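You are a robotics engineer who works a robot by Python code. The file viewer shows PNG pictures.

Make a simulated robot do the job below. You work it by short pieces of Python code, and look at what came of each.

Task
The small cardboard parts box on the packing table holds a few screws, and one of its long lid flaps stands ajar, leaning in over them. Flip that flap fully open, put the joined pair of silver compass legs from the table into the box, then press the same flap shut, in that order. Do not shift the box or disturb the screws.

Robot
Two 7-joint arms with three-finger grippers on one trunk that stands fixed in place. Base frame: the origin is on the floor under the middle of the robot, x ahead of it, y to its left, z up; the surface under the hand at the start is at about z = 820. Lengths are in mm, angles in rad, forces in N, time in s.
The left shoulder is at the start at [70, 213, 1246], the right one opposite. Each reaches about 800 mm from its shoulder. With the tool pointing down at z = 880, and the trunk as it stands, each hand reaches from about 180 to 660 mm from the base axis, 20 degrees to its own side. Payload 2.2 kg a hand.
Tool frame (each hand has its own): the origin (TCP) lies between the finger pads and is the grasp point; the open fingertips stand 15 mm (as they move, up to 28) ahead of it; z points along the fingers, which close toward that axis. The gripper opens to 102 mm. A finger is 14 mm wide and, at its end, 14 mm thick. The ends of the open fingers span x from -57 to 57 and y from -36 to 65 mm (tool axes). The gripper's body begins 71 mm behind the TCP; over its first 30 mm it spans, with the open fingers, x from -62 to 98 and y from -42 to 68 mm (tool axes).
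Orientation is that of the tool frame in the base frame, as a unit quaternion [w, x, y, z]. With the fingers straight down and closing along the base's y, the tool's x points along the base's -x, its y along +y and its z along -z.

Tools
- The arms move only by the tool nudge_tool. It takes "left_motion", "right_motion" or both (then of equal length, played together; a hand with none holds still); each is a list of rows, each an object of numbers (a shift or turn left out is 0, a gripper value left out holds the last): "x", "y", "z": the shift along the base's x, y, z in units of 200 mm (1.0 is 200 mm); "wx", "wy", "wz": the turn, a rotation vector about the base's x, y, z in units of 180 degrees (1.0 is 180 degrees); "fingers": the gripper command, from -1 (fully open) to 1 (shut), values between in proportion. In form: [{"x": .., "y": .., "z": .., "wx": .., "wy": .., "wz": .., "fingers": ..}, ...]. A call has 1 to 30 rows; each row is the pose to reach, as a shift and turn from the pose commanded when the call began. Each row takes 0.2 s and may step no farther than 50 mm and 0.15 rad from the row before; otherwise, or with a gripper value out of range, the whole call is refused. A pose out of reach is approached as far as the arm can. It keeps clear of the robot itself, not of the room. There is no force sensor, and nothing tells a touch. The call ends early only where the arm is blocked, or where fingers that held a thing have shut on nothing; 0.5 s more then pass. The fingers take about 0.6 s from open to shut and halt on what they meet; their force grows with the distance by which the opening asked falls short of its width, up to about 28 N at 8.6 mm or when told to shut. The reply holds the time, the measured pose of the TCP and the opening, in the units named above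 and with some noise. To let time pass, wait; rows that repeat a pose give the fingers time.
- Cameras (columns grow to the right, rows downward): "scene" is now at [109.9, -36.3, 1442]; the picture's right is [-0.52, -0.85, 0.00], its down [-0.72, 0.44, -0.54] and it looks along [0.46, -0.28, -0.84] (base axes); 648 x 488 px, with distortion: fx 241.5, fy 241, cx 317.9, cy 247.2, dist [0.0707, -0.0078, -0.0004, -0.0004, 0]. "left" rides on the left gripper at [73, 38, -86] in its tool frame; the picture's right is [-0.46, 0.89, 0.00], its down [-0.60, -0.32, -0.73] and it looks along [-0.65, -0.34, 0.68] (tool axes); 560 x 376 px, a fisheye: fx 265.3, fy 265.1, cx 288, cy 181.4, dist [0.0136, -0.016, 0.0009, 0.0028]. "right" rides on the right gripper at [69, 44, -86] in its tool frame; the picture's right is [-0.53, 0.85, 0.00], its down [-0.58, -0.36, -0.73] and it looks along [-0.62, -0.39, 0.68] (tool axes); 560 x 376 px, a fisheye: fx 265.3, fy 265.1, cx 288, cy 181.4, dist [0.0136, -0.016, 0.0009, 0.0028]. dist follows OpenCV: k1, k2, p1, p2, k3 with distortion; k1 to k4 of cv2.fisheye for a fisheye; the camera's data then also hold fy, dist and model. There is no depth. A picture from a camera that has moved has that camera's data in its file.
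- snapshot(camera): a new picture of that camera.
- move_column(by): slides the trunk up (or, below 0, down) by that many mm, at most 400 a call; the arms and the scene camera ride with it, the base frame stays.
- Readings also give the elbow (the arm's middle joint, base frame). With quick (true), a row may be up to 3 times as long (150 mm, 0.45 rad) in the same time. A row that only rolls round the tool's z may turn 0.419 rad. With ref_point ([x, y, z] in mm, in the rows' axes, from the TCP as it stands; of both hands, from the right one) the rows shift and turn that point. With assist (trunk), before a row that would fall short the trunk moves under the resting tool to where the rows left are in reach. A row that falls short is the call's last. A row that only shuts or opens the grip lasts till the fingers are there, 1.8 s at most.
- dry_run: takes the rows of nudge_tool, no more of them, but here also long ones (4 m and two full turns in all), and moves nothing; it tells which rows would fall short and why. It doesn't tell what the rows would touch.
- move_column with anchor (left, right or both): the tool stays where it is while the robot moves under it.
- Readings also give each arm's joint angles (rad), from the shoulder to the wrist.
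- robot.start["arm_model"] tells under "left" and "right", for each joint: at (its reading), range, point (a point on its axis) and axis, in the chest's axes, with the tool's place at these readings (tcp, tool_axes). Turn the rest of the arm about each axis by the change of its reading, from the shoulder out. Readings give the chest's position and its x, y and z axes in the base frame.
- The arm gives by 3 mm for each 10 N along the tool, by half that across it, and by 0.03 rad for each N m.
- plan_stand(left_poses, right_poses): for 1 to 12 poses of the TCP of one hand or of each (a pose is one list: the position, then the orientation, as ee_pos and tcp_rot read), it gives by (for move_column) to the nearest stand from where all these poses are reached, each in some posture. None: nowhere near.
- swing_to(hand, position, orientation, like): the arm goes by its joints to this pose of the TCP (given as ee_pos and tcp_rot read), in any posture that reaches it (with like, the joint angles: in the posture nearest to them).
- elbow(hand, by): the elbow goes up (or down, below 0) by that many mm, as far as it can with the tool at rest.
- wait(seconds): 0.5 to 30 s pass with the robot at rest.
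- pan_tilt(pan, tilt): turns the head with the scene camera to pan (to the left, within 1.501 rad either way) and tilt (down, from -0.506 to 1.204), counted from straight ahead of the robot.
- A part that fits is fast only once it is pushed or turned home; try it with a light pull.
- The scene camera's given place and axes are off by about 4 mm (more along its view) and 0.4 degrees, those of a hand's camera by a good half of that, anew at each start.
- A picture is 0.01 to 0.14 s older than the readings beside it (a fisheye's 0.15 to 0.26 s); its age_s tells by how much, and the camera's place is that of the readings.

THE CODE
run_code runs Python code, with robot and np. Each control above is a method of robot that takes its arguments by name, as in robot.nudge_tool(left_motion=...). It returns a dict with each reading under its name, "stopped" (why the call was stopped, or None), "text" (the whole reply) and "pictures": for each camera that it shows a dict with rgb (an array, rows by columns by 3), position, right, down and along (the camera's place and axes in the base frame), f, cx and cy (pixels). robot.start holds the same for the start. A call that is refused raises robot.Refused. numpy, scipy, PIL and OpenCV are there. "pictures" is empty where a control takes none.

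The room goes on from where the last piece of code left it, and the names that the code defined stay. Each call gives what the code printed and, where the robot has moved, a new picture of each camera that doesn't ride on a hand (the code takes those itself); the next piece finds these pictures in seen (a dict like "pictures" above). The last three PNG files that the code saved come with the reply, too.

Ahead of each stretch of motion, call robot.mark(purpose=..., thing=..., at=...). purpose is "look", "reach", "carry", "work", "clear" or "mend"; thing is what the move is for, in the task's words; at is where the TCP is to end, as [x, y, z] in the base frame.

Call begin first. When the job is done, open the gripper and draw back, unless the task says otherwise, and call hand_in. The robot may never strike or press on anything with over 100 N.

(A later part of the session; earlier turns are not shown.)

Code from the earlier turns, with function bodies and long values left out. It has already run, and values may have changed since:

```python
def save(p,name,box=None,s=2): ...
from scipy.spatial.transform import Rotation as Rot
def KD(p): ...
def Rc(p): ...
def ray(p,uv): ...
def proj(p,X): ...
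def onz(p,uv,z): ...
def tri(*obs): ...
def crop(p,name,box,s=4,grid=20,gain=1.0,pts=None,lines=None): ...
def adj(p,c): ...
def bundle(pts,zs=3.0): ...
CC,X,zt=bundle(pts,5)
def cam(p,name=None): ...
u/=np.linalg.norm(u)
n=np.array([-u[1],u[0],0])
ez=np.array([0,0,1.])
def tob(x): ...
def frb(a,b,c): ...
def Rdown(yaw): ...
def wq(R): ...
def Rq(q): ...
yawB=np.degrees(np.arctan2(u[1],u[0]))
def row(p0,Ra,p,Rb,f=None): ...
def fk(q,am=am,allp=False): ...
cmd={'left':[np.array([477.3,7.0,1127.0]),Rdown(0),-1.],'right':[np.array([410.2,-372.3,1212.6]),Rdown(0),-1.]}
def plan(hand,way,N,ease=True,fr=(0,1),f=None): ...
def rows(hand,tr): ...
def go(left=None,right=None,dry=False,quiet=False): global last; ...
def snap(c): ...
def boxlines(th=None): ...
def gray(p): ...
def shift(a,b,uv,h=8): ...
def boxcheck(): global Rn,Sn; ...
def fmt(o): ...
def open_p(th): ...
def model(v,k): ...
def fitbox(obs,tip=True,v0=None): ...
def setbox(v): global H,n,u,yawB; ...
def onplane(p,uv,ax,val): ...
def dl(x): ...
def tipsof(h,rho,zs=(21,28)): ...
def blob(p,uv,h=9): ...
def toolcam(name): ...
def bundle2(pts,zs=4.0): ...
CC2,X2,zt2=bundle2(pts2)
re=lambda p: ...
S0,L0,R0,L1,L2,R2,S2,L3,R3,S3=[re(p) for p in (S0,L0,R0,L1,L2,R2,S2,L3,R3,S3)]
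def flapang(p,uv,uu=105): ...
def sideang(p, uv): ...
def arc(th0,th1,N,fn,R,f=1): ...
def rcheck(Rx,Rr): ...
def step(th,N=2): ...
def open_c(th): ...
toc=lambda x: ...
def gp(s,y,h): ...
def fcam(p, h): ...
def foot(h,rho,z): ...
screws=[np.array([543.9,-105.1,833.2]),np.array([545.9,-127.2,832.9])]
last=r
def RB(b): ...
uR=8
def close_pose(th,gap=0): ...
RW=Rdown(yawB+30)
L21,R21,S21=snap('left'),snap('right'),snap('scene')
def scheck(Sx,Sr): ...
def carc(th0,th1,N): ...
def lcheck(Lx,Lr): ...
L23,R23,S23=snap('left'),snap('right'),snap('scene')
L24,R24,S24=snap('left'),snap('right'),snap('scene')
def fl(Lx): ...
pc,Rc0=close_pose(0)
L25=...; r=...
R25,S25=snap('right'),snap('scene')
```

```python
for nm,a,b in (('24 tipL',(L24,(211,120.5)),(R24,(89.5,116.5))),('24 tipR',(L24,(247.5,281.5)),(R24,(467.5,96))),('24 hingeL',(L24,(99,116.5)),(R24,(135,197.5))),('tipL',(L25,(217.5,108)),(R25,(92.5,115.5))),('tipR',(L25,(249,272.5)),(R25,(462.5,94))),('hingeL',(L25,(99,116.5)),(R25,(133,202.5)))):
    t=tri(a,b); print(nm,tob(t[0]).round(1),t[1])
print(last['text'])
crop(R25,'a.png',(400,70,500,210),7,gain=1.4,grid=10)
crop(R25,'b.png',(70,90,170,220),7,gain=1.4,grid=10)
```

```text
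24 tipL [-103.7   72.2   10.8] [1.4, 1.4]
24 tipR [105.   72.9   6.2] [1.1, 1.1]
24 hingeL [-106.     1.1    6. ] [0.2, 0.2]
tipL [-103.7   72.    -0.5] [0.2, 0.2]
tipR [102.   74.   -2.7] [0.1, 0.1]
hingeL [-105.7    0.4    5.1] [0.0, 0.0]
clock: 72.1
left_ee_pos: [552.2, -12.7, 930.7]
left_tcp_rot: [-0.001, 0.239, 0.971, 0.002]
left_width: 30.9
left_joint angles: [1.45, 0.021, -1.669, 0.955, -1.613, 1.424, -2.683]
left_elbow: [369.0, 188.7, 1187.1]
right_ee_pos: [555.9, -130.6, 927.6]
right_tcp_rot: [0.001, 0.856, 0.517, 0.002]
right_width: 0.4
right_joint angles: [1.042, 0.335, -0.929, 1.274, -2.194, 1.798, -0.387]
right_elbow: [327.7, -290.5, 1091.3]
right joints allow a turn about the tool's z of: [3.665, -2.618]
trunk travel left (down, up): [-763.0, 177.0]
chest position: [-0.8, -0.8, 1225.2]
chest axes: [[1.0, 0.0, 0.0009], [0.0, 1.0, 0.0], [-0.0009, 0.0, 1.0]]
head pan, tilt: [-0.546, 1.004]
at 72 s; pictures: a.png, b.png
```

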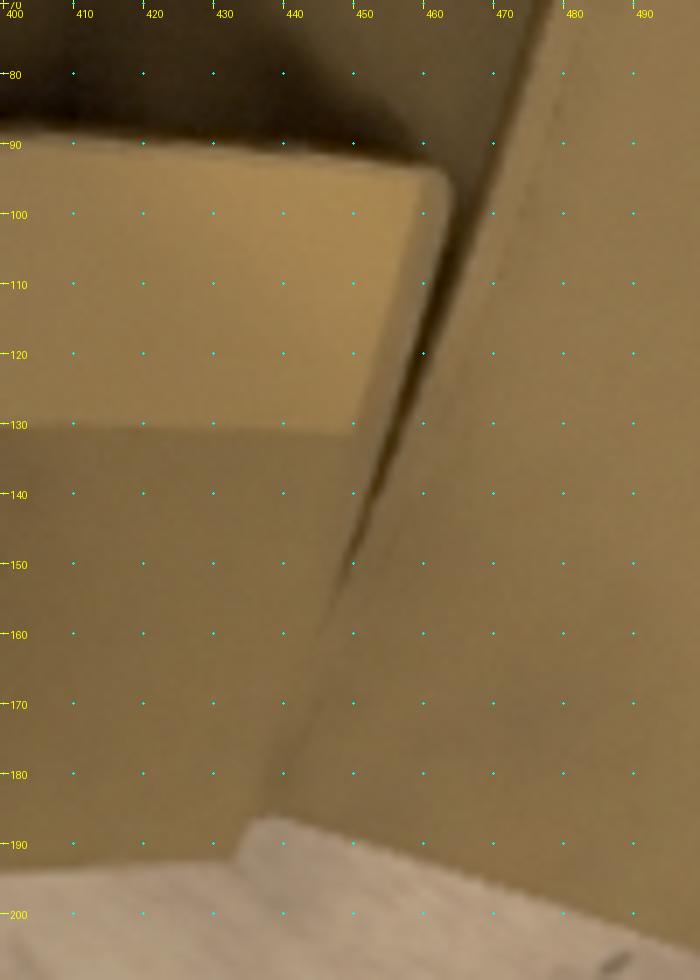

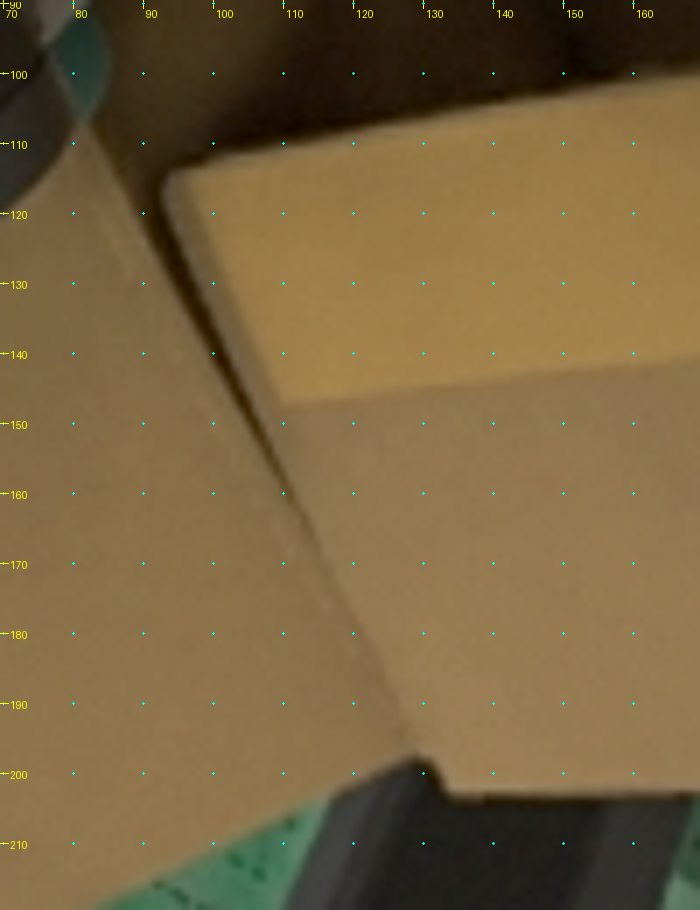

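```python
r=go(right=plan('right',[(frb(uR,50.5,21.5),Rc0)],2))
L26=snap('left'); print(tob(r['right_ee_pos']),r['chest axes'],[shift(L25,L26,uv,4) for uv in [(176,114),(246,268)]],fmt(lcheck(L26,L21)))
R26,S26=snap('right'),snap('scene')
crop(L26,'left.png',(80,80,330,300),4,gain=1.3)
crop(R26,'right.png',(0,0,560,376),2,gain=1.3,pts=screws)
crop(S26,'a.png',(170,145,330,280),7,grid=10,gain=1.3,pts=[X2[k] for k in list(X)[:14]])
```

```text
right pos [556.6, -130.8, 925.3] err [-1.   0.6  1.5] rot err [ 0.02 -0.26  0.1 ] w 0.4 chest [-0.7, -0.8, 1225.2] stopped None t 73.3
[ 6.93898581 49.95502528 23.04578031] [[1.0, 0.0, 0.0008], [0.0, 1.0, 0.0], [-0.0008, 0.0, 1.0]] [array([3.43, 2.  ]), array([-0.28, -4.84])] lN(-0.01,0.07) D(1.20,-1.19) comp(1.68,-0.33)
at 73 s; pictures: scene, left.png, right.png, a.png
```

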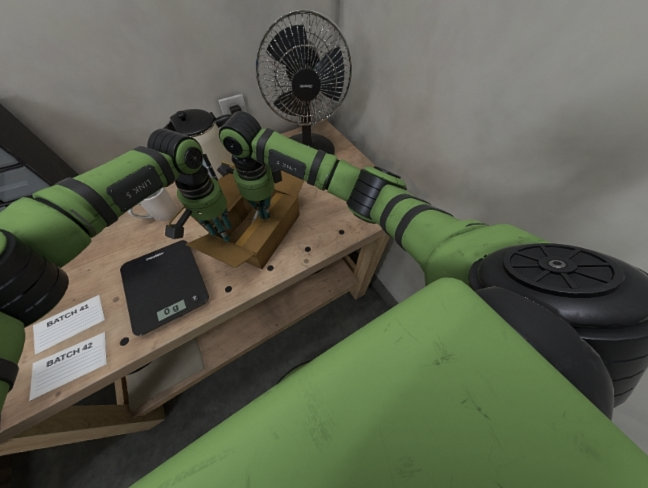

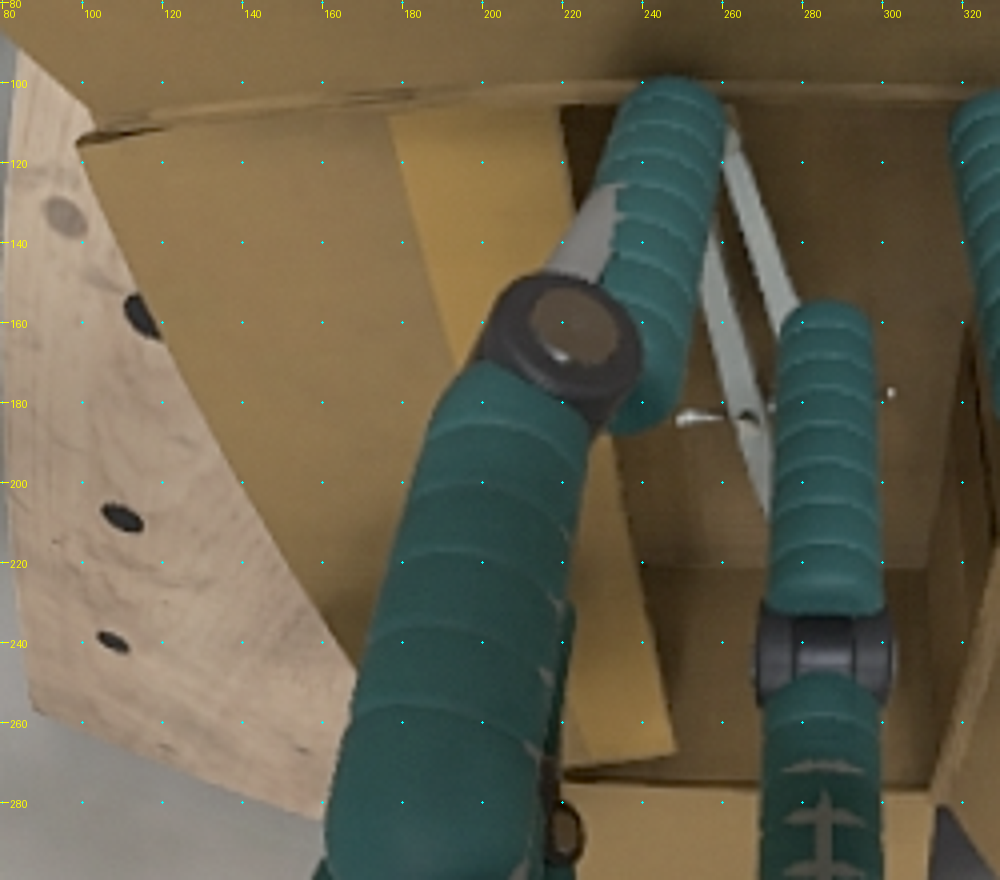

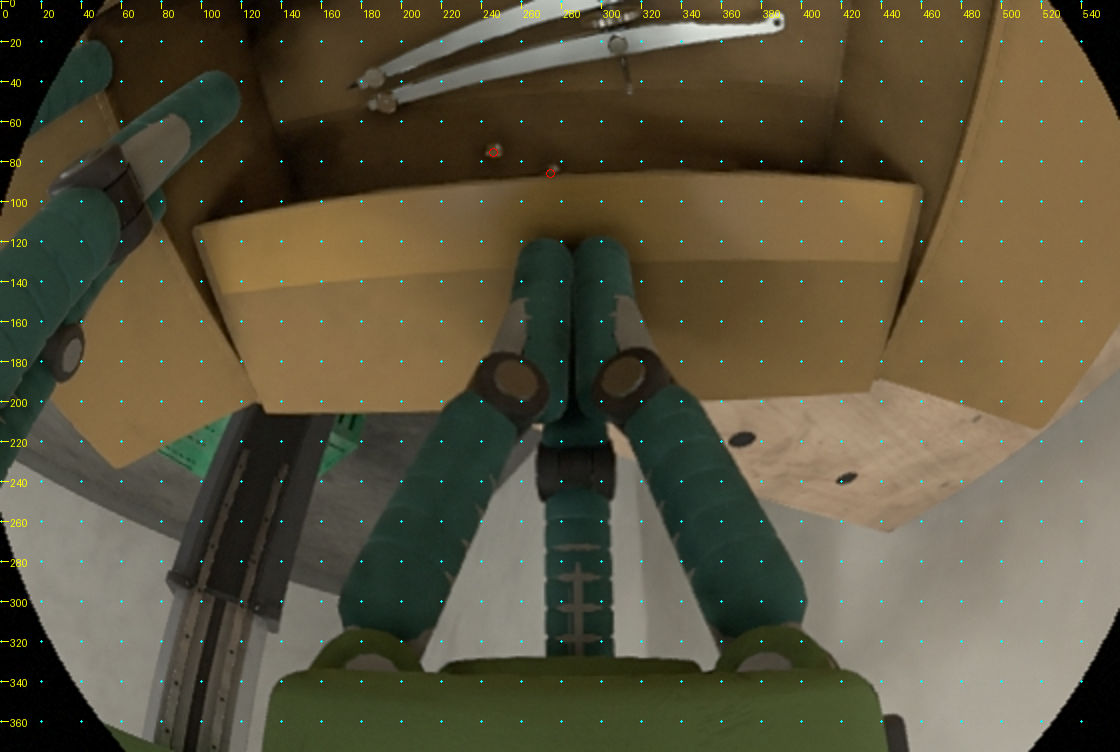

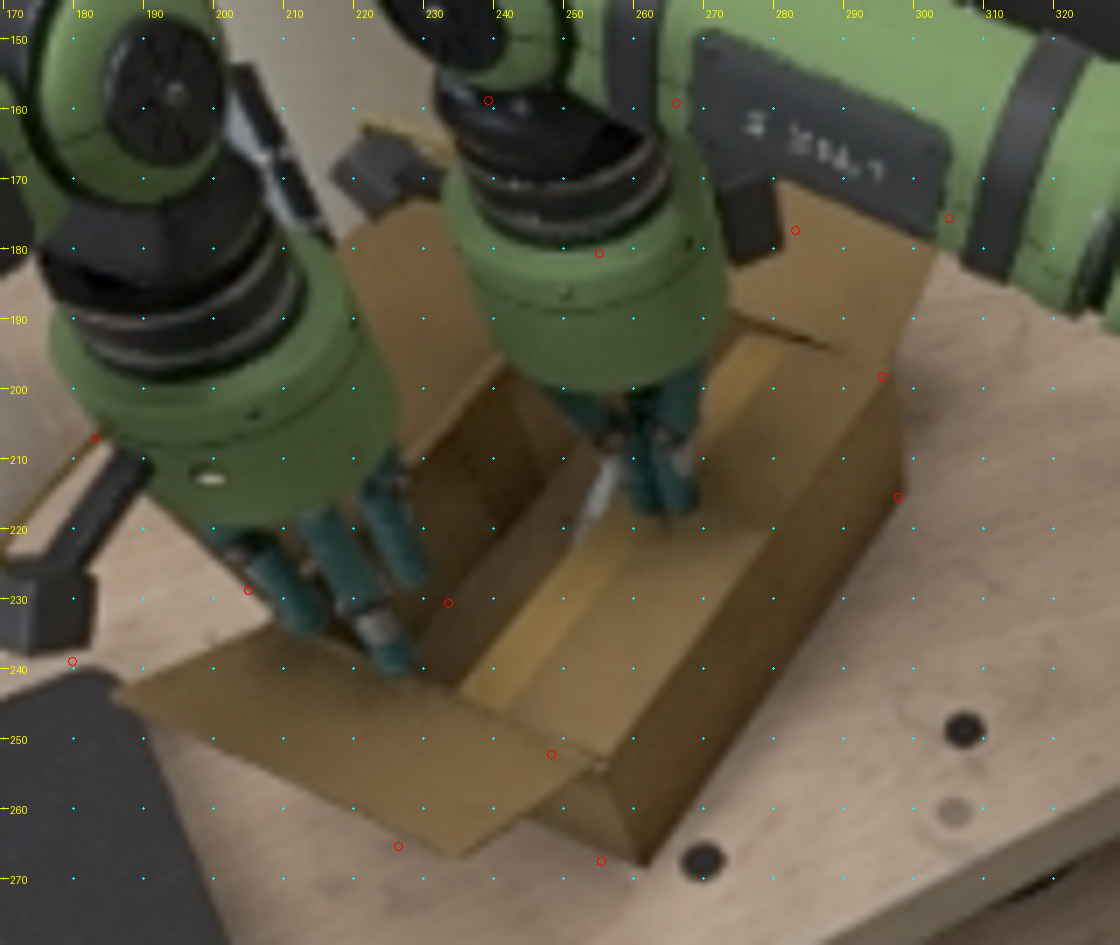

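```python
Lp=L26
for z,nn in ((18.8,50),(16.0,49)):
    r=go(right=plan('right',[(frb(uR,nn,z),Rc0)],2))
    L27=snap('left'); print(tob(r['right_ee_pos']),r['chest axes'][0],fmt(lcheck(L27,L21)))
    if r['chest position'][0]<-0.95 or r['right_ee_pos'][2]-cmd['right'][0][2]>3: break
R27,S27=snap('right'),snap('scene')
crop(L27,'left.png',(80,80,330,300),4,gain=1.3)
crop(R27,'right.png',(0,0,560,376),2,gain=1.3)
```

```text
right pos [557.0, -131.1, 921.5] err [-0.2  0.6  0.4] rot err [ 0.02 -0.26  0.1 ] w 0.4 chest [-0.8, -0.8, 1225.2] stopped None t 74.1
[ 7.40587545 50.13395002 19.24578031] [1.0, 0.0, 0.0009] lN(-0.03,0.09) D(1.17,-1.19) comp(1.73,-0.51)
right pos [555.6, -132.8, 920.0] err [-0.8 -0.6  1.7] rot err [ 0.02 -0.26  0.1 ] w 0.4 chest [-0.7, -0.8, 1225.2] stopped None t 74.7
[ 8.09976639 48.04385065 17.74578031] [1.0, 0.0, 0.0008] lN(-0.00,0.03) D(1.19,-1.18) comp(1.78,-0.16)
at 75 s; pictures: scene, left.png, right.png
```

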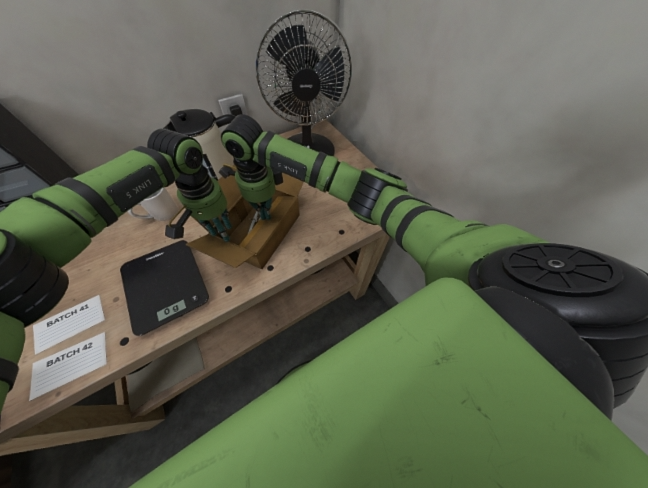

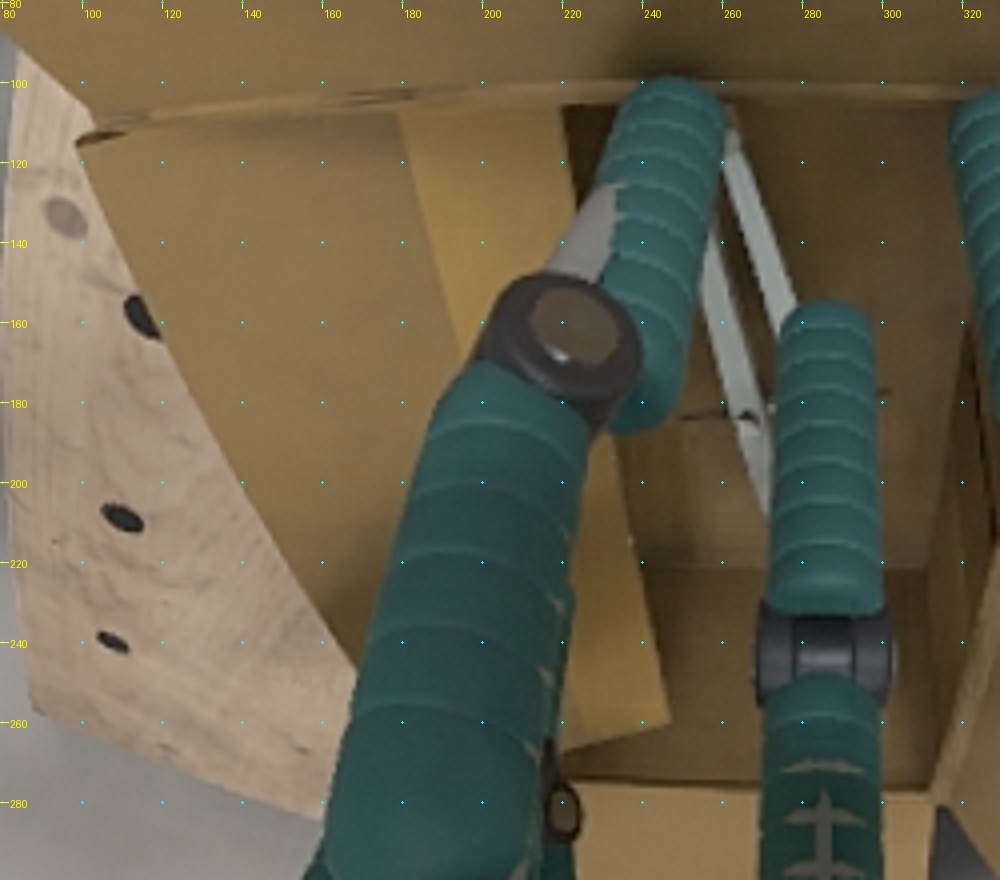

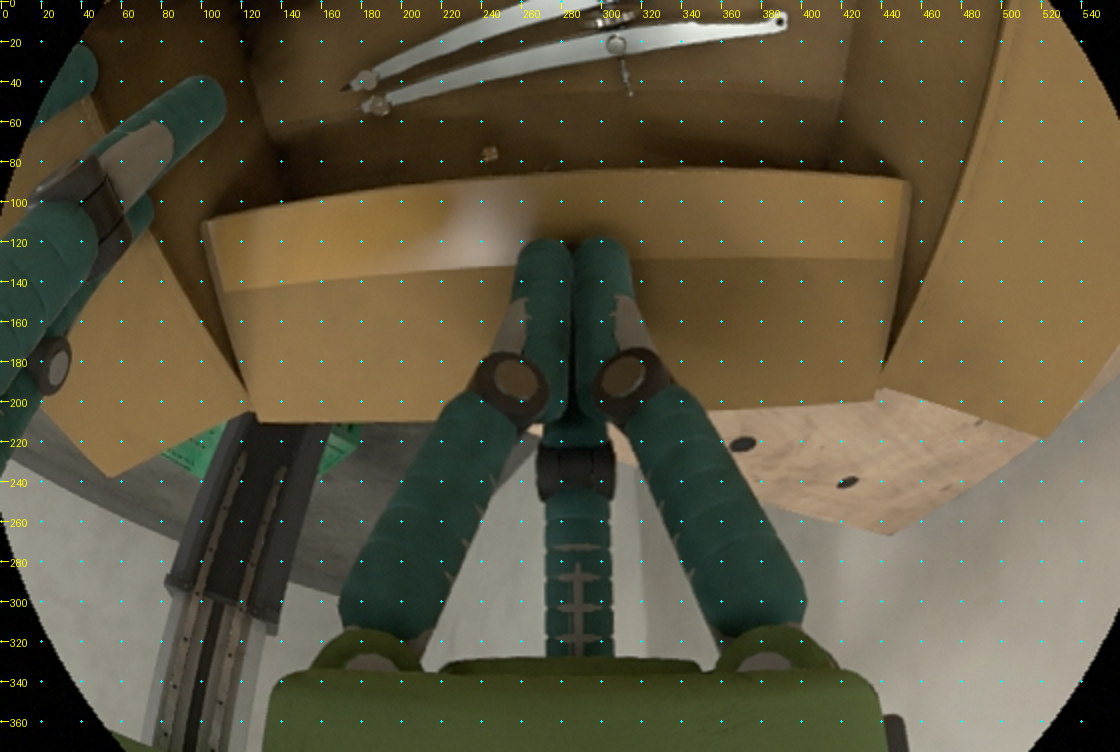

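```python
def low(th):
    t=np.radians(th); c=39*np.array([np.cos(t),np.sin(t)])+9*np.array([-np.sin(t),np.cos(t)])+[0,2]
    return frb(uR,c[0]+8+.8,c[1]+19.5-1.2)
print(tob(low(-18.6)),tob(cmd['right'][0]))
for th in (-23,-27.5,-32):
    r=go(right=plan('right',[(low(th),Rc0)],2))
    L28=snap('left'); print(th,tob(r['right_ee_pos']),r['chest axes'][0],fmt(lcheck(L28,L21)))
    if r['chest position'][0]<-0.95 or r['right_ee_pos'][2]-cmd['right'][0][2]>3: break
R28,S28=snap('right'),snap('scene')
crop(L28,'left.png',(80,80,330,300),4,gain=1.3)
crop(R28,'right.png',(0,0,560,376),2,gain=1.3)
```

```text
[ 8.         48.63360177 16.39050263] [ 8. 49. 16.]
right pos [554.1, -133.9, 917.1] err [-1.6 -1.3  1.5] rot err [ 0.02 -0.26  0.1 ] w 0.4 chest [-0.8, -0.9, 1225.2] stopped None t 75.3
-23 [ 8.23249766 46.18848481 14.84578031] [1.0, 0.0, 0.0009] lN(0.01,-0.00) D(1.21,-1.19) comp(1.78,0.06)
right pos [554.7, -133.3, 913.2] err [-0.4 -0.3  0.7] rot err [ 0.02 -0.26  0.1 ] w 0.4 chest [-0.8, -0.9, 1225.2] stopped None t 75.9
-27.5 [ 8.0439576  47.01580134 10.94578031] [1.0, 0.0, 0.0009] lN(0.02,0.00) D(1.21,-1.19) comp(1.76,-0.13)
right pos [553.2, -133.0, 909.8] err [-1.2  0.5  0.3] rot err [ 0.02 -0.26  0.1 ] w 0.4 chest [-0.8, -0.8, 1225.2] stopped None t 76.7
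-32 [ 6.99152285 45.90567473  7.54578031] [1.0, 0.0, 0.0009] lN(0.02,-0.00) D(1.21,-1.19) comp(1.73,-0.13)
at 77 s; pictures: scene, left.png, right.png
```

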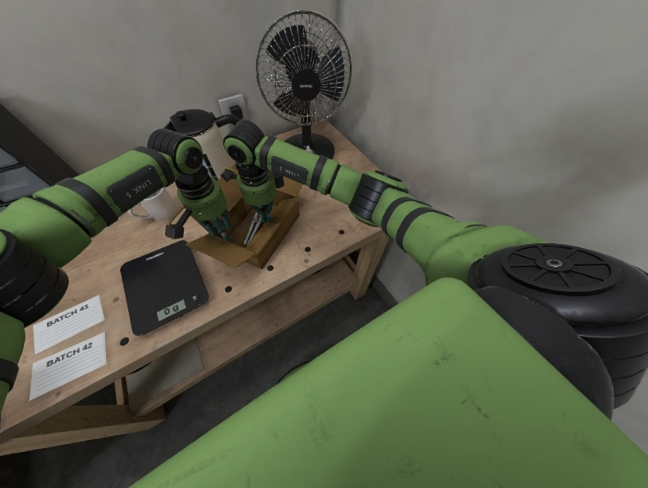

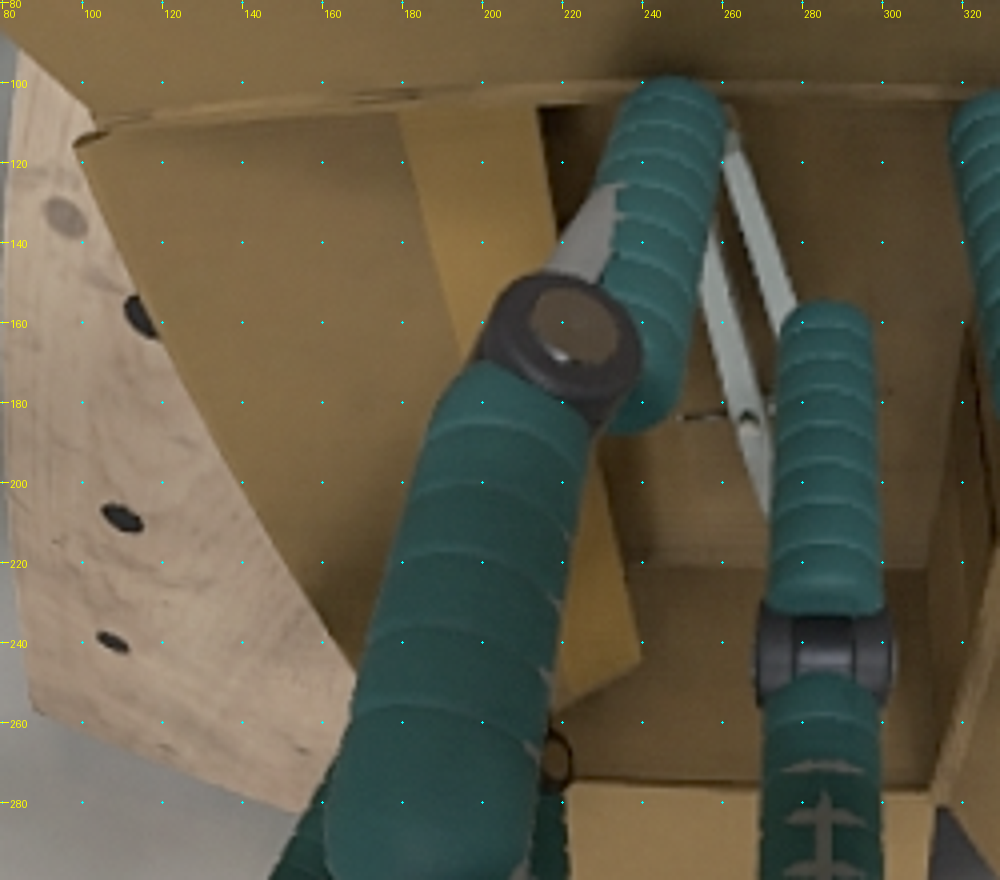

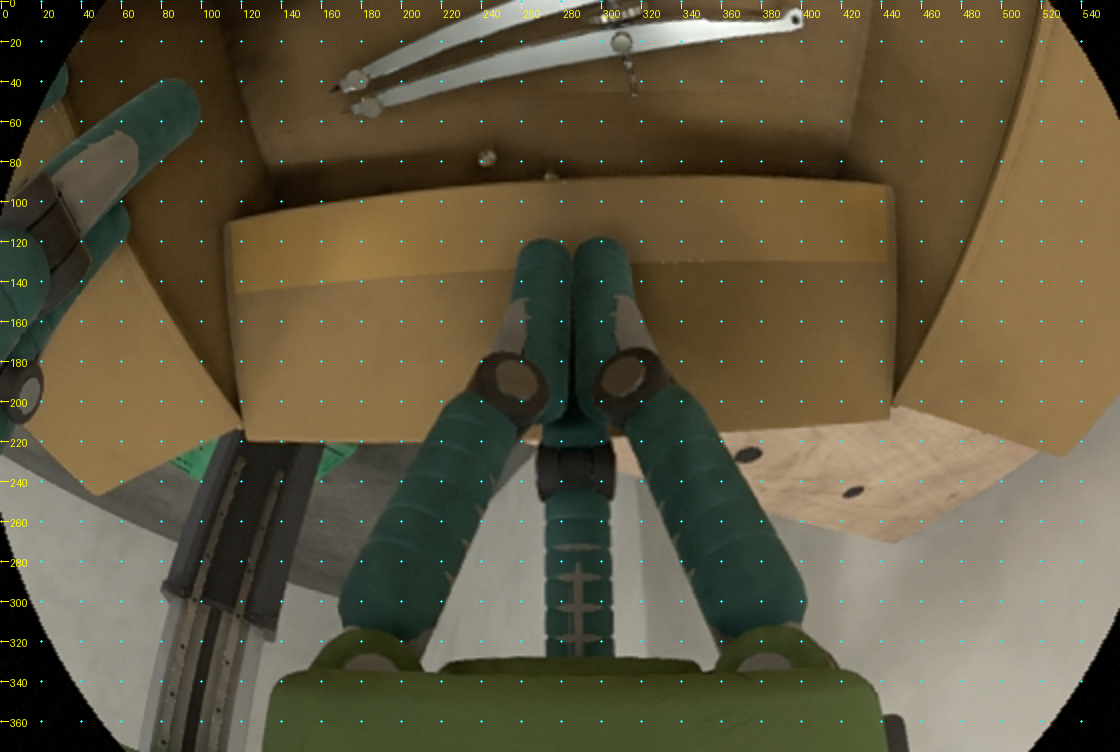

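```python
# current box pose from left cam + scene
obs=[('A0',S28,(261.6,268.5)),('lflapN',S28,(234.5,267.3)),('lflapF',S28,(184.5,243.5)),('B0',S28,(299,214.5)),('lflapN',R28,(47,247.5)),('rflapN',R28,(530.5,228)),('A',R28,(120,214.5)),('B',R28,(445,202.5)),('C',L28,(313.5,278.5)),('D',L28,(360,108))]
v28=fitbox(obs,False)
t=tri((L28,(240,244.5)),(R28,(445.5,92))); print('tipR',tob(t[0]),t[1]); print('tipL',onplane(R28,(111,111),0,-104),onplane(R28,(445.5,92),0,104))
def gspheres(w,hand='left'):
    rho=w/2+7.3; Lp=58.; rk=rho+11.5; r0=36.; dz=np.sqrt(Lp**2-(rk-r0)**2); ztip=28-(Lp-dz); zk=ztip-40; z0=zk-dz
    out=[]
    for j,a in enumerate(np.radians([90,210,330])):
        e=np.array([np.cos(a),np.sin(a),0])
        for s in np.linspace(7,40,7): out.append((*(rho*e+[0,0,ztip-s]),7.2,j))
        out.append((*((rho+5)*e+[0,0,ztip-29]),7,10+j)); out.append((*(rk*e+[0,0,zk]),10.5,10+j))
        for s in np.linspace(.15,1,7): out.append((*((rk+(r0-rk)*s)*e+[0,0,zk-dz*s]),8.5,10+j))
    for z in np.linspace(-77,-122,5):
        for a in np.linspace(0,2*np.pi,20,endpoint=False): out.append((37*np.cos(a),37*np.sin(a),z,7,20))
    for z in (-140,-155,-170,-185): out.append((0,0,z,36,21))
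    out.append((0,0,-213,55,22))
    c=np.array([73,38.]) if hand=='left' else np.array([69,44.]); e=c/np.linalg.norm(c)
    out.append((*(c+9*e),-95,24,23)); out.append((*(c-18*e),-112,12,23)); out.append((*(c-32*e),-120,12,23))
    return np.array(out,float)
def overlay(p,name,box,s,hand,rd):
    G=gspheres(rd[hand+'_width'],hand); W=np.array(rd[hand+'_ee_pos'])+Rq(rd[hand+'_tcp_rot']).apply(G[:,:3]); ls=[]
    for c,r_ in zip(W,G[:,3]):
        d=c-p['position']
        if np.linalg.norm(d)<r_+25: continue
        d/=np.linalg.norm(d); a=np.cross(d,[.3,.5,.8]); a/=np.linalg.norm(a); b=np.cross(d,a)
        q=[c+r_*(a*np.cos(x)+b*np.sin(x)) for x in np.linspace(0,2*np.pi,11)]; ls+=list(zip(q[:-1],q[1:]))
    crop(p,name,box,s,lines=ls,gain=1.3,grid=0)
overlay(S0,'a.png',(340,0,480,140),6,'right',robot.start)
overlay(S0,'b.png',(60,40,250,240),5,'left',robot.start)
overlay(L0,'c.png',(60,60,520,376),2,'left',robot.start)
```

```text
du,dn,yaw,dflap,tip [ 0.75 -7.42  3.81  0.  ] rms 2.33
[('A0', 0.7), ('lflapN', 0.1), ('lflapF', 0.2), ('B0', 0.2), ('lflapN', 7.6), ('rflapN', 5.3), ('A', 2.2), ('B', 3.5), ('C', 1.4), ('D', 1.6)]
tipR [102.61319545  61.02505731 -39.55421969] [1.1, 1.1]
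tipL [-104.    60.6  -36.6] [104.   60.9 -42.3]
at 77 s; pictures: a.png, b.png, c.png
```

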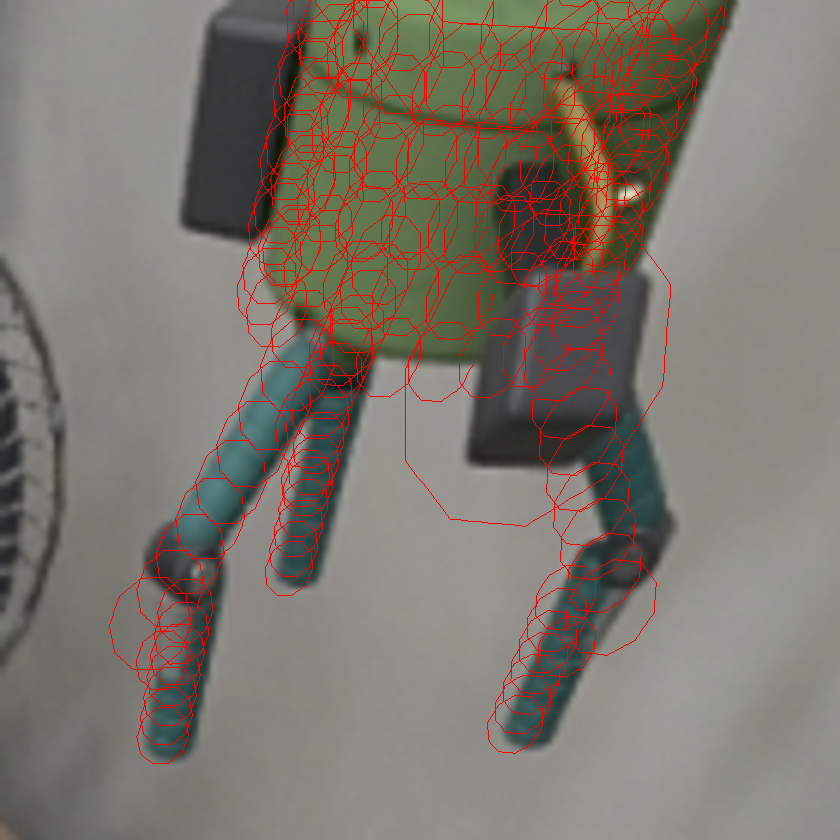

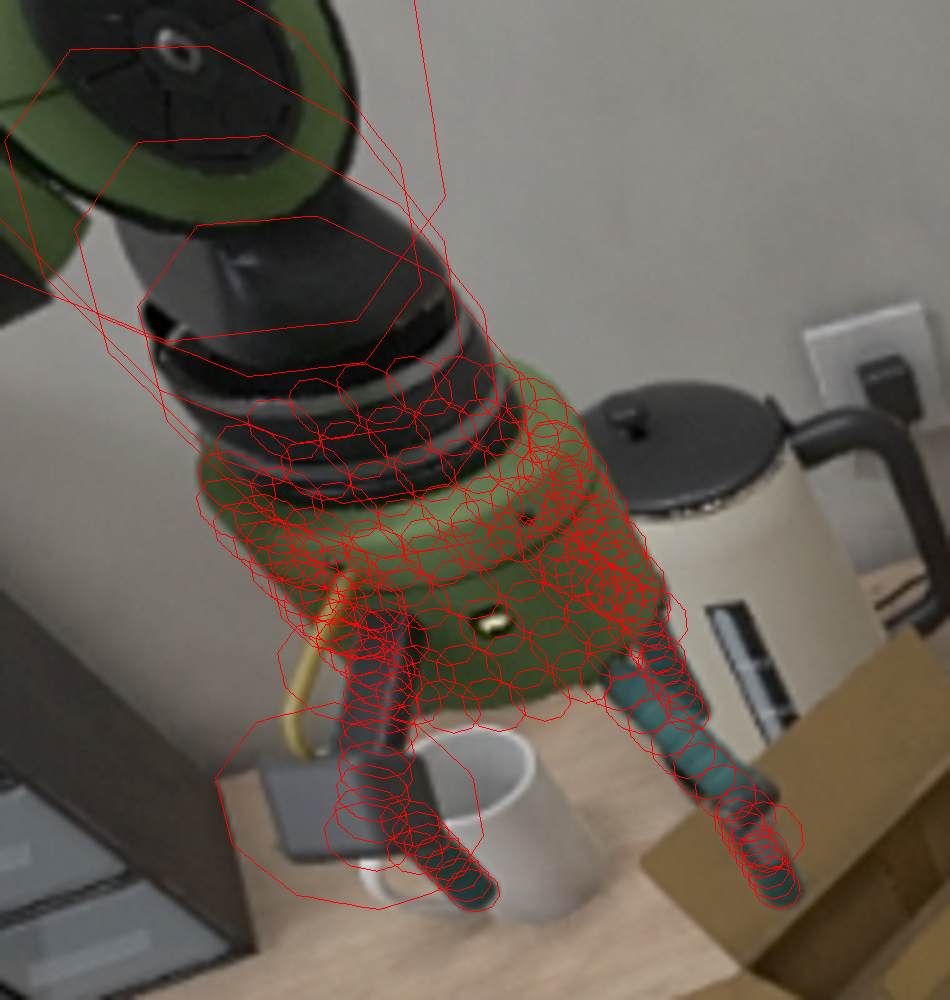

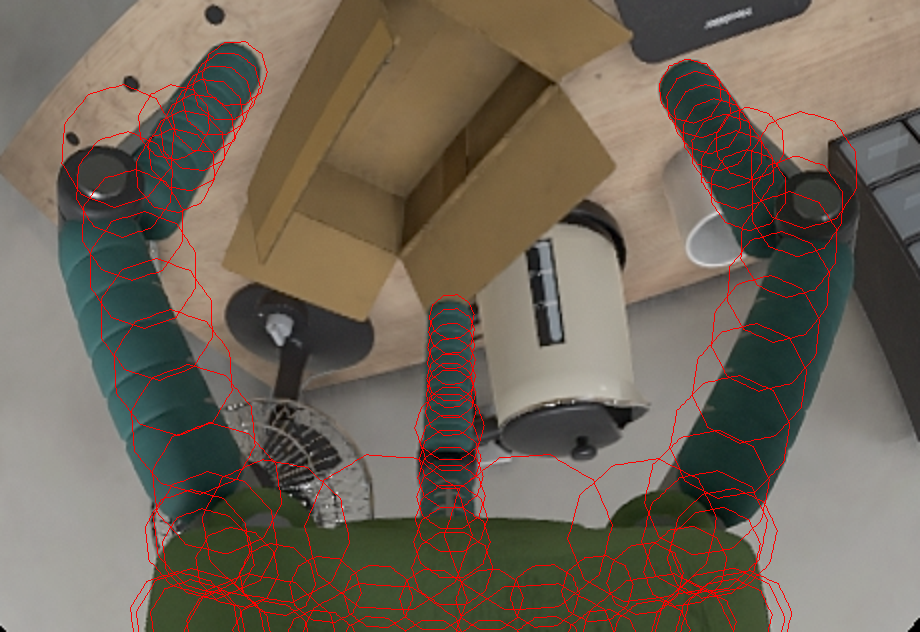

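```python
setbox([1.2,-8.1,3.9]); vb=[1.2,-8.1,3.9]
print('tipR',tob(t[0]))
def gspheres(w,hand='left'):
    rho=w/2+7.3; Lp=55.; rk=rho+9; r0=31.; dz=np.sqrt(Lp**2-(rk-r0)**2); ztip=28.3-(Lp-dz); zk=ztip-51
    out=[]
    for j,a in enumerate(np.radians([90,210,330])):
        e=np.array([np.cos(a),np.sin(a),0])
        for s in np.linspace(7,52,10): out.append((*(rho*e+[0,0,ztip-s]),7.0,j))
        out.append((*((rho+5)*e+[0,0,ztip-38]),6.5,10+j)); out.append((*(rk*e+[0,0,zk]),9.5,10+j))
        for s in np.linspace(.15,1,7): out.append((*((rk+(r0-rk)*s)*e+[0,0,zk-dz*s]),8,10+j))
    for z in np.linspace(-82,-122,4):
        for a in np.linspace(0,2*np.pi,20,endpoint=False): out.append((37*np.cos(a),37*np.sin(a),z,7,20))
    for z in (-140,-155,-170,-185): out.append((0,0,z,36,21))
    out.append((0,0,-213,55,22))
    c=np.array([73,38.]) if hand=='left' else np.array([69,44.]); e=c/np.linalg.norm(c)
    out.append((*(c+9*e),-95,24,23)); out.append((*(c-18*e),-112,12,23)); out.append((*(c-32*e),-120,12,23))
    return np.array(out,float)
def rect(o,a,b): o,a,b=map(lambda x:np.array(x,float),(o,a,b)); return o,a/np.linalg.norm(a),np.linalg.norm(a),b/np.linalg.norm(b),np.linalg.norm(b)
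OB=dict(near=rect([-107,2,-80],[214,0,0],[0,0,82]),far=rect([-107,142,-80],[214,0,0],[0,0,80]),lw=rect([-105,0,-80],[0,144,0],[0,0,80]),rw=rect([105,0,-80],[0,144,0],[0,0,80]),
 farf=rect([-107,144,0],[214,0,0],[0,37,64]),lf=rect([-107,0,0],[0,144,0],[-64,0,33]),rf=rect([107,0,0],[0,144,0],[66,0,30]),floor=rect([-105,0,-76],[210,0,0],[0,140,0]),
 comp=rect([-72,82,-68],[155,0,10],[0,45,0]),spindle=rect([20,72,-66],[12,0,0],[0,50,0]),screw=rect([-23,40,-68],[27,0,0],[0,16,0]))
def drect(W,r):
    o,a,la,b,lb=r; d=W-o; return np.linalg.norm(d-np.outer(np.clip(d@a,0,la),a)-np.outer(np.clip(d@b,0,lb),b),axis=1)-2
AX=np.array([0.,2.])
def flaprect(th): t=np.radians(th); return rect([-104,*AX],[208,0,0],[0,71*np.cos(t),71*np.sin(t)])
def edge(th): t=np.radians(th); return AX+73*np.array([np.cos(t),np.sin(t)])-2*np.array([-np.sin(t),np.cos(t)])
G100=gspheres(100)
def hookpose(Rb,j,uu,th,s,gap=0,G=G100):
    z=Rb.as_matrix()[:,2]; zp=z[1:]/np.linalg.norm(z[1:]); m=np.array([zp[1],-zp[0]])
    c2=edge(th)+s*zp-(7+gap)*m
    return np.array([uu,*c2])-Rb.apply(G[G[:,4]==j][0,:3])
def clear(p,Rb,th,j,G=G100,all_=False):
    W=p+Rb.apply(G[:,:3]); o={k:(drect(W,r)-G[:,3]).min() for k,r in OB.items()}
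    mk=(G[:,4]!=j)|all_; o['flap']=(drect(W[mk],flaprect(th))-G[mk,3]).min(); return o
Bm=Rot.from_matrix(np.array([u,n,ez]).T); shL=tob([69.3,212.5,1226]); Rnow=Bm.inv()*RW
def mkR(a,b,roll):
    z=np.array([np.sin(np.radians(a)),-np.cos(np.radians(a))*np.sin(np.radians(b)),-np.cos(np.radians(a))*np.cos(np.radians(b))])
    ax=np.cross([0,0,-1],z); return Rot.from_rotvec(ax/np.linalg.norm(ax)*np.arccos(-z[2]))*Rot.from_euler('z',roll,degrees=True)*Rnow
res=[]
for b in (50,54,58):
  best=[]
  for a in range(15,56,5):
    for j,rolls in ((0,range(-50,61,10)),(1,range(70,181,10))):
      for roll in rolls:
        Rb=mkR(a,b,roll)
        for uu in (-10,10,25,40,55):
            ps=[(hookpose(Rb,j,uu,th,s,g),th) for th,s,g in ((-35,13,4),(-35,13,0),(-2,9,0),(-2,-6,5))]
            reach=max(np.linalg.norm(p-213.5*Rb.as_matrix()[:,2]-shL) for p,th in ps)
            if reach>568: continue
            cs=[clear(p,Rb,th,j) for p,th in ps]; c={k:round(min(x[k] for x in cs),1) for k in cs[0]}; k=min(c,key=c.get)
            best.append((c[k],k,a,b,j,roll,uu,round(reach),c))
  best.sort(key=lambda x:-x[0]); res+=best
  for x in best[:8]: print(x[:8],{k:float(v) for k,v in x[8].items() if v<16})
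```

```text
tipR [102.71275629  59.59744082 -39.55421969]
(np.float64(0.7), 'screw', 45, 50, 1, 130, -10, 560) {'near': 7.4, 'lw': 5.2, 'farf': 6.0, 'lf': 4.8, 'floor': 8.7, 'comp': 8.5, 'screw': 0.7, 'flap': 6.0}
(np.float64(0.2), 'farf', 40, 50, 1, 120, -10, 567) {'near': 3.8, 'far': 15.4, 'lw': 8.3, 'farf': 0.2, 'lf': 9.8, 'floor': 8.7, 'comp': 10.3, 'screw': 0.7, 'flap': 2.6}
(np.float64(-0.3), 'farf', 45, 50, 1, 120, 10, 566) {'near': 2.2, 'lw': 10.4, 'farf': -0.3, 'lf': 6.8, 'floor': 8.7, 'comp': 7.6, 'spindle': 11.6, 'screw': 2.4, 'flap': 1.0}
(np.float64(-0.8), 'lw', 45, 50, 1, 120, -10, 552) {'near': 2.2, 'lw': -0.8, 'farf': 13.6, 'lf': 0.3, 'floor': 8.7, 'comp': 8.8, 'screw': 0.7, 'flap': 1.0}
(np.float64(-1.8), 'farf', 50, 50, 1, 140, 10, 567) {'near': 9.2, 'lw': 10.7, 'farf': -1.8, 'lf': 1.6, 'floor': 8.7, 'comp': 5.3, 'spindle': 11.6, 'screw': 2.4, 'flap': 6.0}
(np.float64(-2.1), 'lf', 50, 50, 1, 120, 25, 563) {'near': 0.3, 'lw': 8.6, 'farf': 4.4, 'lf': -2.1, 'floor': 8.7, 'comp': 5.0, 'spindle': 7.6, 'screw': 10.8, 'flap': -0.9}
(np.float64(-2.2), 'lf', 50, 50, 1, 150, -10, 562) {'near': 11.3, 'far': 11.9, 'lw': 4.2, 'farf': 4.9, 'lf': -2.2, 'floor': 8.7, 'comp': 6.8, 'screw': 0.7, 'flap': 5.4}
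(np.float64(-2.8), 'lf', 50, 50, 1, 130, 10, 559) {'near': 6.2, 'lw': 5.7, 'farf': 6.5, 'lf': -2.8, 'floor': 8.7, 'comp': 5.5, 'spindle': 11.6, 'screw': 2.4, 'flap': 4.9}
(np.float64(-0.9), 'lf', 45, 54, 1, 130, -10, 566) {'near': 7.8, 'far': 14.0, 'lw': 1.8, 'farf': 0.8, 'lf': -0.9, 'floor': 9.0, 'comp': 6.8, 'screw': 1.0, 'flap': 6.6}
(np.float64(-4.7), 'flap', 40, 54, 1, 110, -10, 567) {'near': -3.6, 'far': 13.3, 'lw': -1.3, 'farf': 0.1, 'lf': -0.2, 'floor': 9.0, 'comp': 8.8, 'screw': 1.0, 'flap': -4.7}
(np.float64(-6.2), 'lf', 45, 54, 1, 120, -10, 559) {'near': 2.1, 'far': 15.9, 'lw': -3.2, 'farf': 8.7, 'lf': -6.2, 'floor': 9.0, 'comp': 7.1, 'screw': 1.0, 'flap': 1.0}
(np.float64(-7.0), 'flap', 45, 54, 1, 110, 10, 566) {'near': -6.3, 'far': 15.0, 'lw': -0.4, 'farf': 0.1, 'lf': -6.7, 'floor': 9.0, 'comp': 6.4, 'spindle': 12.6, 'screw': 2.6, 'flap': -7.0}
(np.float64(-7.1), 'lf', 50, 54, 1, 150, -10, 568) {'near': 13.6, 'far': 7.0, 'lw': 1.5, 'farf': 1.2, 'lf': -7.1, 'floor': 9.0, 'comp': 5.4, 'screw': 1.0, 'flap': 5.7}
(np.float64(-8.8), 'near', 40, 54, 1, 100, -10, 561) {'near': -8.8, 'far': 12.8, 'lw': -7.0, 'farf': 6.7, 'lf': -8.6, 'floor': 9.0, 'comp': 9.5, 'screw': 1.0, 'flap': -8.7}
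(np.float64(-9.2), 'lf', 50, 54, 1, 130, 10, 565) {'near': 6.4, 'far': 15.6, 'lw': 2.4, 'farf': 1.1, 'lf': -9.2, 'floor': 9.0, 'comp': 4.0, 'spindle': 12.6, 'screw': 2.6, 'flap': 5.2}
(np.float64(-9.9), 'lf', 35, 54, 0, -40, -10, 566) {'near': -8.6, 'far': 2.4, 'lw': -9.0, 'farf': 2.1, 'lf': -9.9, 'floor': 9.0, 'comp': 10.9, 'screw': 1.0, 'flap': -8.6}
(np.float64(-10.9), 'lf', 40, 58, 1, 100, -10, 568) {'near': -10.1, 'far': 10.8, 'lw': -8.9, 'farf': 3.0, 'lf': -10.9, 'floor': 9.3, 'comp': 7.6, 'screw': 1.3, 'flap': -9.7}
(np.float64(-11.9), 'lf', 45, 58, 1, 120, -10, 565) {'near': 2.2, 'far': 11.5, 'lw': -6.7, 'farf': 5.3, 'lf': -11.9, 'floor': 9.3, 'comp': 5.4, 'screw': 1.3, 'flap': 1.1}
(np.float64(-12.3), 'lf', 40, 58, 0, -20, -10, 568) {'near': -10.1, 'far': 10.8, 'lw': -8.8, 'farf': 3.0, 'lf': -12.3, 'floor': 9.3, 'comp': 7.6, 'screw': 1.3, 'flap': -9.7}
(np.float64(-15.6), 'lf', 50, 58, 0, 20, -10, 565) {'near': 11.0, 'far': 6.9, 'lw': -5.1, 'farf': 3.6, 'lf': -15.6, 'floor': 9.3, 'comp': 3.8, 'screw': 1.3, 'flap': 6.1}
(np.float64(-15.6), 'lf', 50, 58, 1, 140, -10, 565) {'near': 11.0, 'far': 6.4, 'lw': -4.6, 'farf': 3.3, 'lf': -15.6, 'floor': 9.3, 'comp': 3.8, 'screw': 1.3, 'flap': 6.5}
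(np.float64(-17.8), 'lf', 45, 58, 0, -10, -10, 559) {'near': -6.5, 'far': 13.3, 'lw': -6.8, 'farf': 12.1, 'lf': -17.8, 'floor': 9.3, 'comp': 6.0, 'screw': 1.3, 'flap': -7.7}
(np.float64(-17.8), 'lf', 45, 58, 1, 110, -10, 559) {'near': -6.5, 'far': 13.4, 'lw': -8.8, 'farf': 12.4, 'lf': -17.8, 'floor': 9.3, 'comp': 6.0, 'screw': 1.3, 'flap': -7.7}
(np.float64(-18.5), 'lf', 40, 58, 0, -30, -10, 563) {'near': -11.3, 'far': 10.9, 'lw': -10.6, 'farf': 9.8, 'lf': -18.5, 'floor': 9.3, 'comp': 8.4, 'screw': 1.3, 'flap': -8.0}
at 77 s; pictures: none, as the robot has not moved
```

```python
from scipy.optimize import differential_evolution
from scipy.spatial.distance import cdist
shR=tob([69.3,-214,1226]); print(shL,shR)
GL=gspheres(31,'left'); WL=tob(cmd['left'][0]+[0,0,4])+Rnow.apply(GL[:,:3])
GRs=gspheres(31,'right'); RRs=Bm.inv()*Rdown(yawB-150); WRs=np.array([94,80,29])+RRs.apply(GRs[:,:3])
def evalh(hand,a,b,roll,w,uu,j,other=True,s0=10,th1=-18):
    G=gspheres(w,hand); Rb=mkR(a,b,roll); sh=shL if hand=='left' else shR
    ps=[(hookpose(Rb,j,uu,th,s,g,G),th) for th,s,g in ((-35,s0,3),(-35,s0,-1),(th1,s0,0))]
    reach=max(np.linalg.norm(p-213.5*Rb.as_matrix()[:,2]-sh) for p,th in ps)
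    cs=[clear(p,Rb,th,j,G) for p,th in ps]; c={k:min(x[k] for x in cs) for k in cs[0]}
    if other:
        Wo,Go=(WL,GL) if hand=='right' else (WRs,GRs)
        c['other']=min((cdist(p+Rb.apply(G[:,:3]),Wo)-G[:,3:4]-Go[:,3]).min() for p,th in ps[::2])
    return reach,c
import time
def search(hand,b,other=True,rmax=574,seed=0):
    def f(x):
        re_,c=evalh(hand,x[0],b,x[1],x[2],x[3],1,other); return -min(min(c.values()),15)+max(0,re_-rmax)
    o=differential_evolution(f,[(-45,55),(-180,180),(0,100),(-60,90)],popsize=10,maxiter=22,seed=seed,polish=False,tol=0)
    re_,c=evalh(hand,o.x[0],b,*o.x[1:],1,other); print(hand,'b',b,'a,roll,w,u',o.x.round(),round(re_),{k:round(float(v),1) for k,v in c.items() if v<16})
t0=time.time()
for b in (20,26,31): search('right',b)
for b in (30,36,42): search('left',b)
print(time.time()-t0)
```

```text
[-544.27119824 -177.75479232  323.74578031] [-184.4524375  -406.7366899   323.74578031]
right b 20 a,roll,w,u [-20.  46.  98.  -7.] 575 {'near': 8.8, 'lw': 2.7, 'lf': 6.1, 'floor': 12.7, 'comp': 10.8, 'screw': 6.8, 'flap': 2.9, 'other': 7.9}
right b 26 a,roll,w,u [-1. 90. 99.  4.] 574 {'near': -3.9, 'floor': 12.1, 'comp': 11.4, 'spindle': 12.0, 'screw': 6.0, 'flap': -5.4, 'other': 4.2}
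right b 31 a,roll,w,u [16. 95. 98. 61.] 587 {'near': -5.4, 'rw': -4.1, 'rf': -5.5, 'floor': 11.8, 'comp': 10.4, 'flap': -6.1, 'other': -3.2}
left b 30 a,roll,w,u [ 31. 129. 100. -48.] 535 {'near': 9.4, 'floor': 11.8, 'comp': 13.7, 'flap': 7.6}
left b 36 a,roll,w,u [ 31. 165.  97. -56.] 573 {'near': 7.5, 'far': 9.2, 'lw': 7.4, 'farf': 8.3, 'lf': 11.6, 'floor': 11.5, 'comp': 15.0, 'flap': 7.4}
left b 42 a,roll,w,u [ 34. 152.  98. -51.] 571 {'near': 8.1, 'far': 15.7, 'lw': 12.5, 'farf': 9.1, 'lf': 13.7, 'floor': 11.4, 'comp': 15.4, 'flap': 8.1}
8.316826105117798
at 77 s; pictures: none, as the robot has not moved
```

```python
RS2=Rot.from_rotvec(-n*np.radians(7))*Rdown(yawB-30); print((Bm.inv()*RS2).as_matrix()[:,2])
wS=25; GRs=gspheres(wS,'right'); tipc=(GRs[GRs[:,4]==0][0,:3]+GRs[GRs[:,4]==1][0,:3])/2
def steadyR(h,uu=105.0): return frb(uu,100,h+7)-RS2.apply(tipc)
WRs=tob(steadyR(1))+(Bm.inv()*RS2).apply(GRs[:,:3]); print([WRs[GRs[:,4]==j][0].round(1) for j in range(3)],np.linalg.norm(WRs[GRs[:,4]==22][0]-shR))
def hp(x,th,s,g,b,up=0,dn=0):
    Rb=mkR(x[0],b,x[1]); return hookpose(Rb,1,x[2],th,s,g)+[0,dn,up],Rb,th
def hpath(x,b): return [hp(x,-35,-8,5,b-5,up=55),hp(x,-35,-8,5,b-5,up=25),hp(x,-35,-8,5,b-4),hp(x,-35,3,4,b-2),hp(x,-35,14,3,b),hp(x,-35,14,-1,b),hp(x,-25,13,0,b-1),hp(x,-14,12,0,b-4),hp(x,-1,11,0,b-9),hp(x,-1,9,3,b-13,dn=10),hp(x,-1,9,3,b-15,dn=10,up=40)]
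def ev(x,b,show=False):
    worst=99; rr=0
    for p,Rb,th in hpath(x,b):
        c=clear(p,Rb,th,1); W=p+Rb.apply(G100[:,:3]); c['other']=(cdist(W,WRs)-G100[:,3:4]-GRs[:,3]).min()
        re_=np.linalg.norm(p-213.5*Rb.as_matrix()[:,2]-shL); worst=min(worst,min(c.values())); rr=max(rr,re_)
        if show: print(th,p.round(),round(re_),{k:round(float(v),1) for k,v in c.items() if v<14},'hook gap',round(clear(p,Rb,th,1,all_=True)['flap'],1))
    return worst,rr
XO={}
for b in (43,46,49):
    f=lambda x:(lambda w,r_:-w+max(0,r_-570))(*ev(x,b))
    o=differential_evolution(f,[(20,55),(110,175),(-75,0)],popsize=8,maxiter=20,seed=1,polish=False,tol=0); XO[b]=o.x; print(b,o.x.round(1),ev(o.x,b))
ev(XO[46],46,True)
```

```text
[ 1.21869343e-01 -1.73472348e-17 -9.92546152e-01]
[array([105. , 117.1,   8. ]), array([105. ,  82.9,   8. ]), array([ 75.5, 100. ,   4.4])] 571.7976557851382
43 [ 28.  136.1 -59.1] (np.float64(7.493166840202186), np.float64(569.6001736507552))
46 [ 30.7 131.5 -49.7] (np.float64(7.62901933996341), np.float64(569.4670970187017))
49 [ 34.8 135.8 -44.5] (np.float64(4.775290990855147), np.float64(569.8081127607398))
-35 [-30.  50.  61.] 549 {} hook gap 40.8
-35 [-30.  50.  31.] 556 {} hook gap 16.2
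-35 [-30.  50.   6.] 566 {'near': 11.5, 'flap': 11.3} hook gap 6.5
-35 [-30.  43.  -1.] 568 {'near': 8.7, 'flap': 7.6} hook gap 4.3
-35 [-31.  35.  -7.] 569 {'near': 9.6, 'lw': 8.2, 'farf': 9.1, 'lf': 8.8, 'floor': 8.6, 'flap': 8.1} hook gap 3.5
-35 [-31.  33.  -5.] 567 {'near': 13.6, 'lw': 10.6, 'farf': 12.1, 'lf': 11.4, 'floor': 11.4, 'flap': 7.6} hook gap -0.5
-25 [-31.  40.   6.] 566 {'flap': 9.4} hook gap 0.7
-14 [-30.  45.  18.] 559 {'flap': 10.4} hook gap 0.7
-1 [-29.  46.  33.] 546 {'flap': 11.3} hook gap 0.9
-1 [-28.  58.  31.] 546 {} hook gap 12.1
-1 [-28.  57.  70.] 533 {} hook gap 20.7
at 77 s; pictures: none, as the robot has not moved
```

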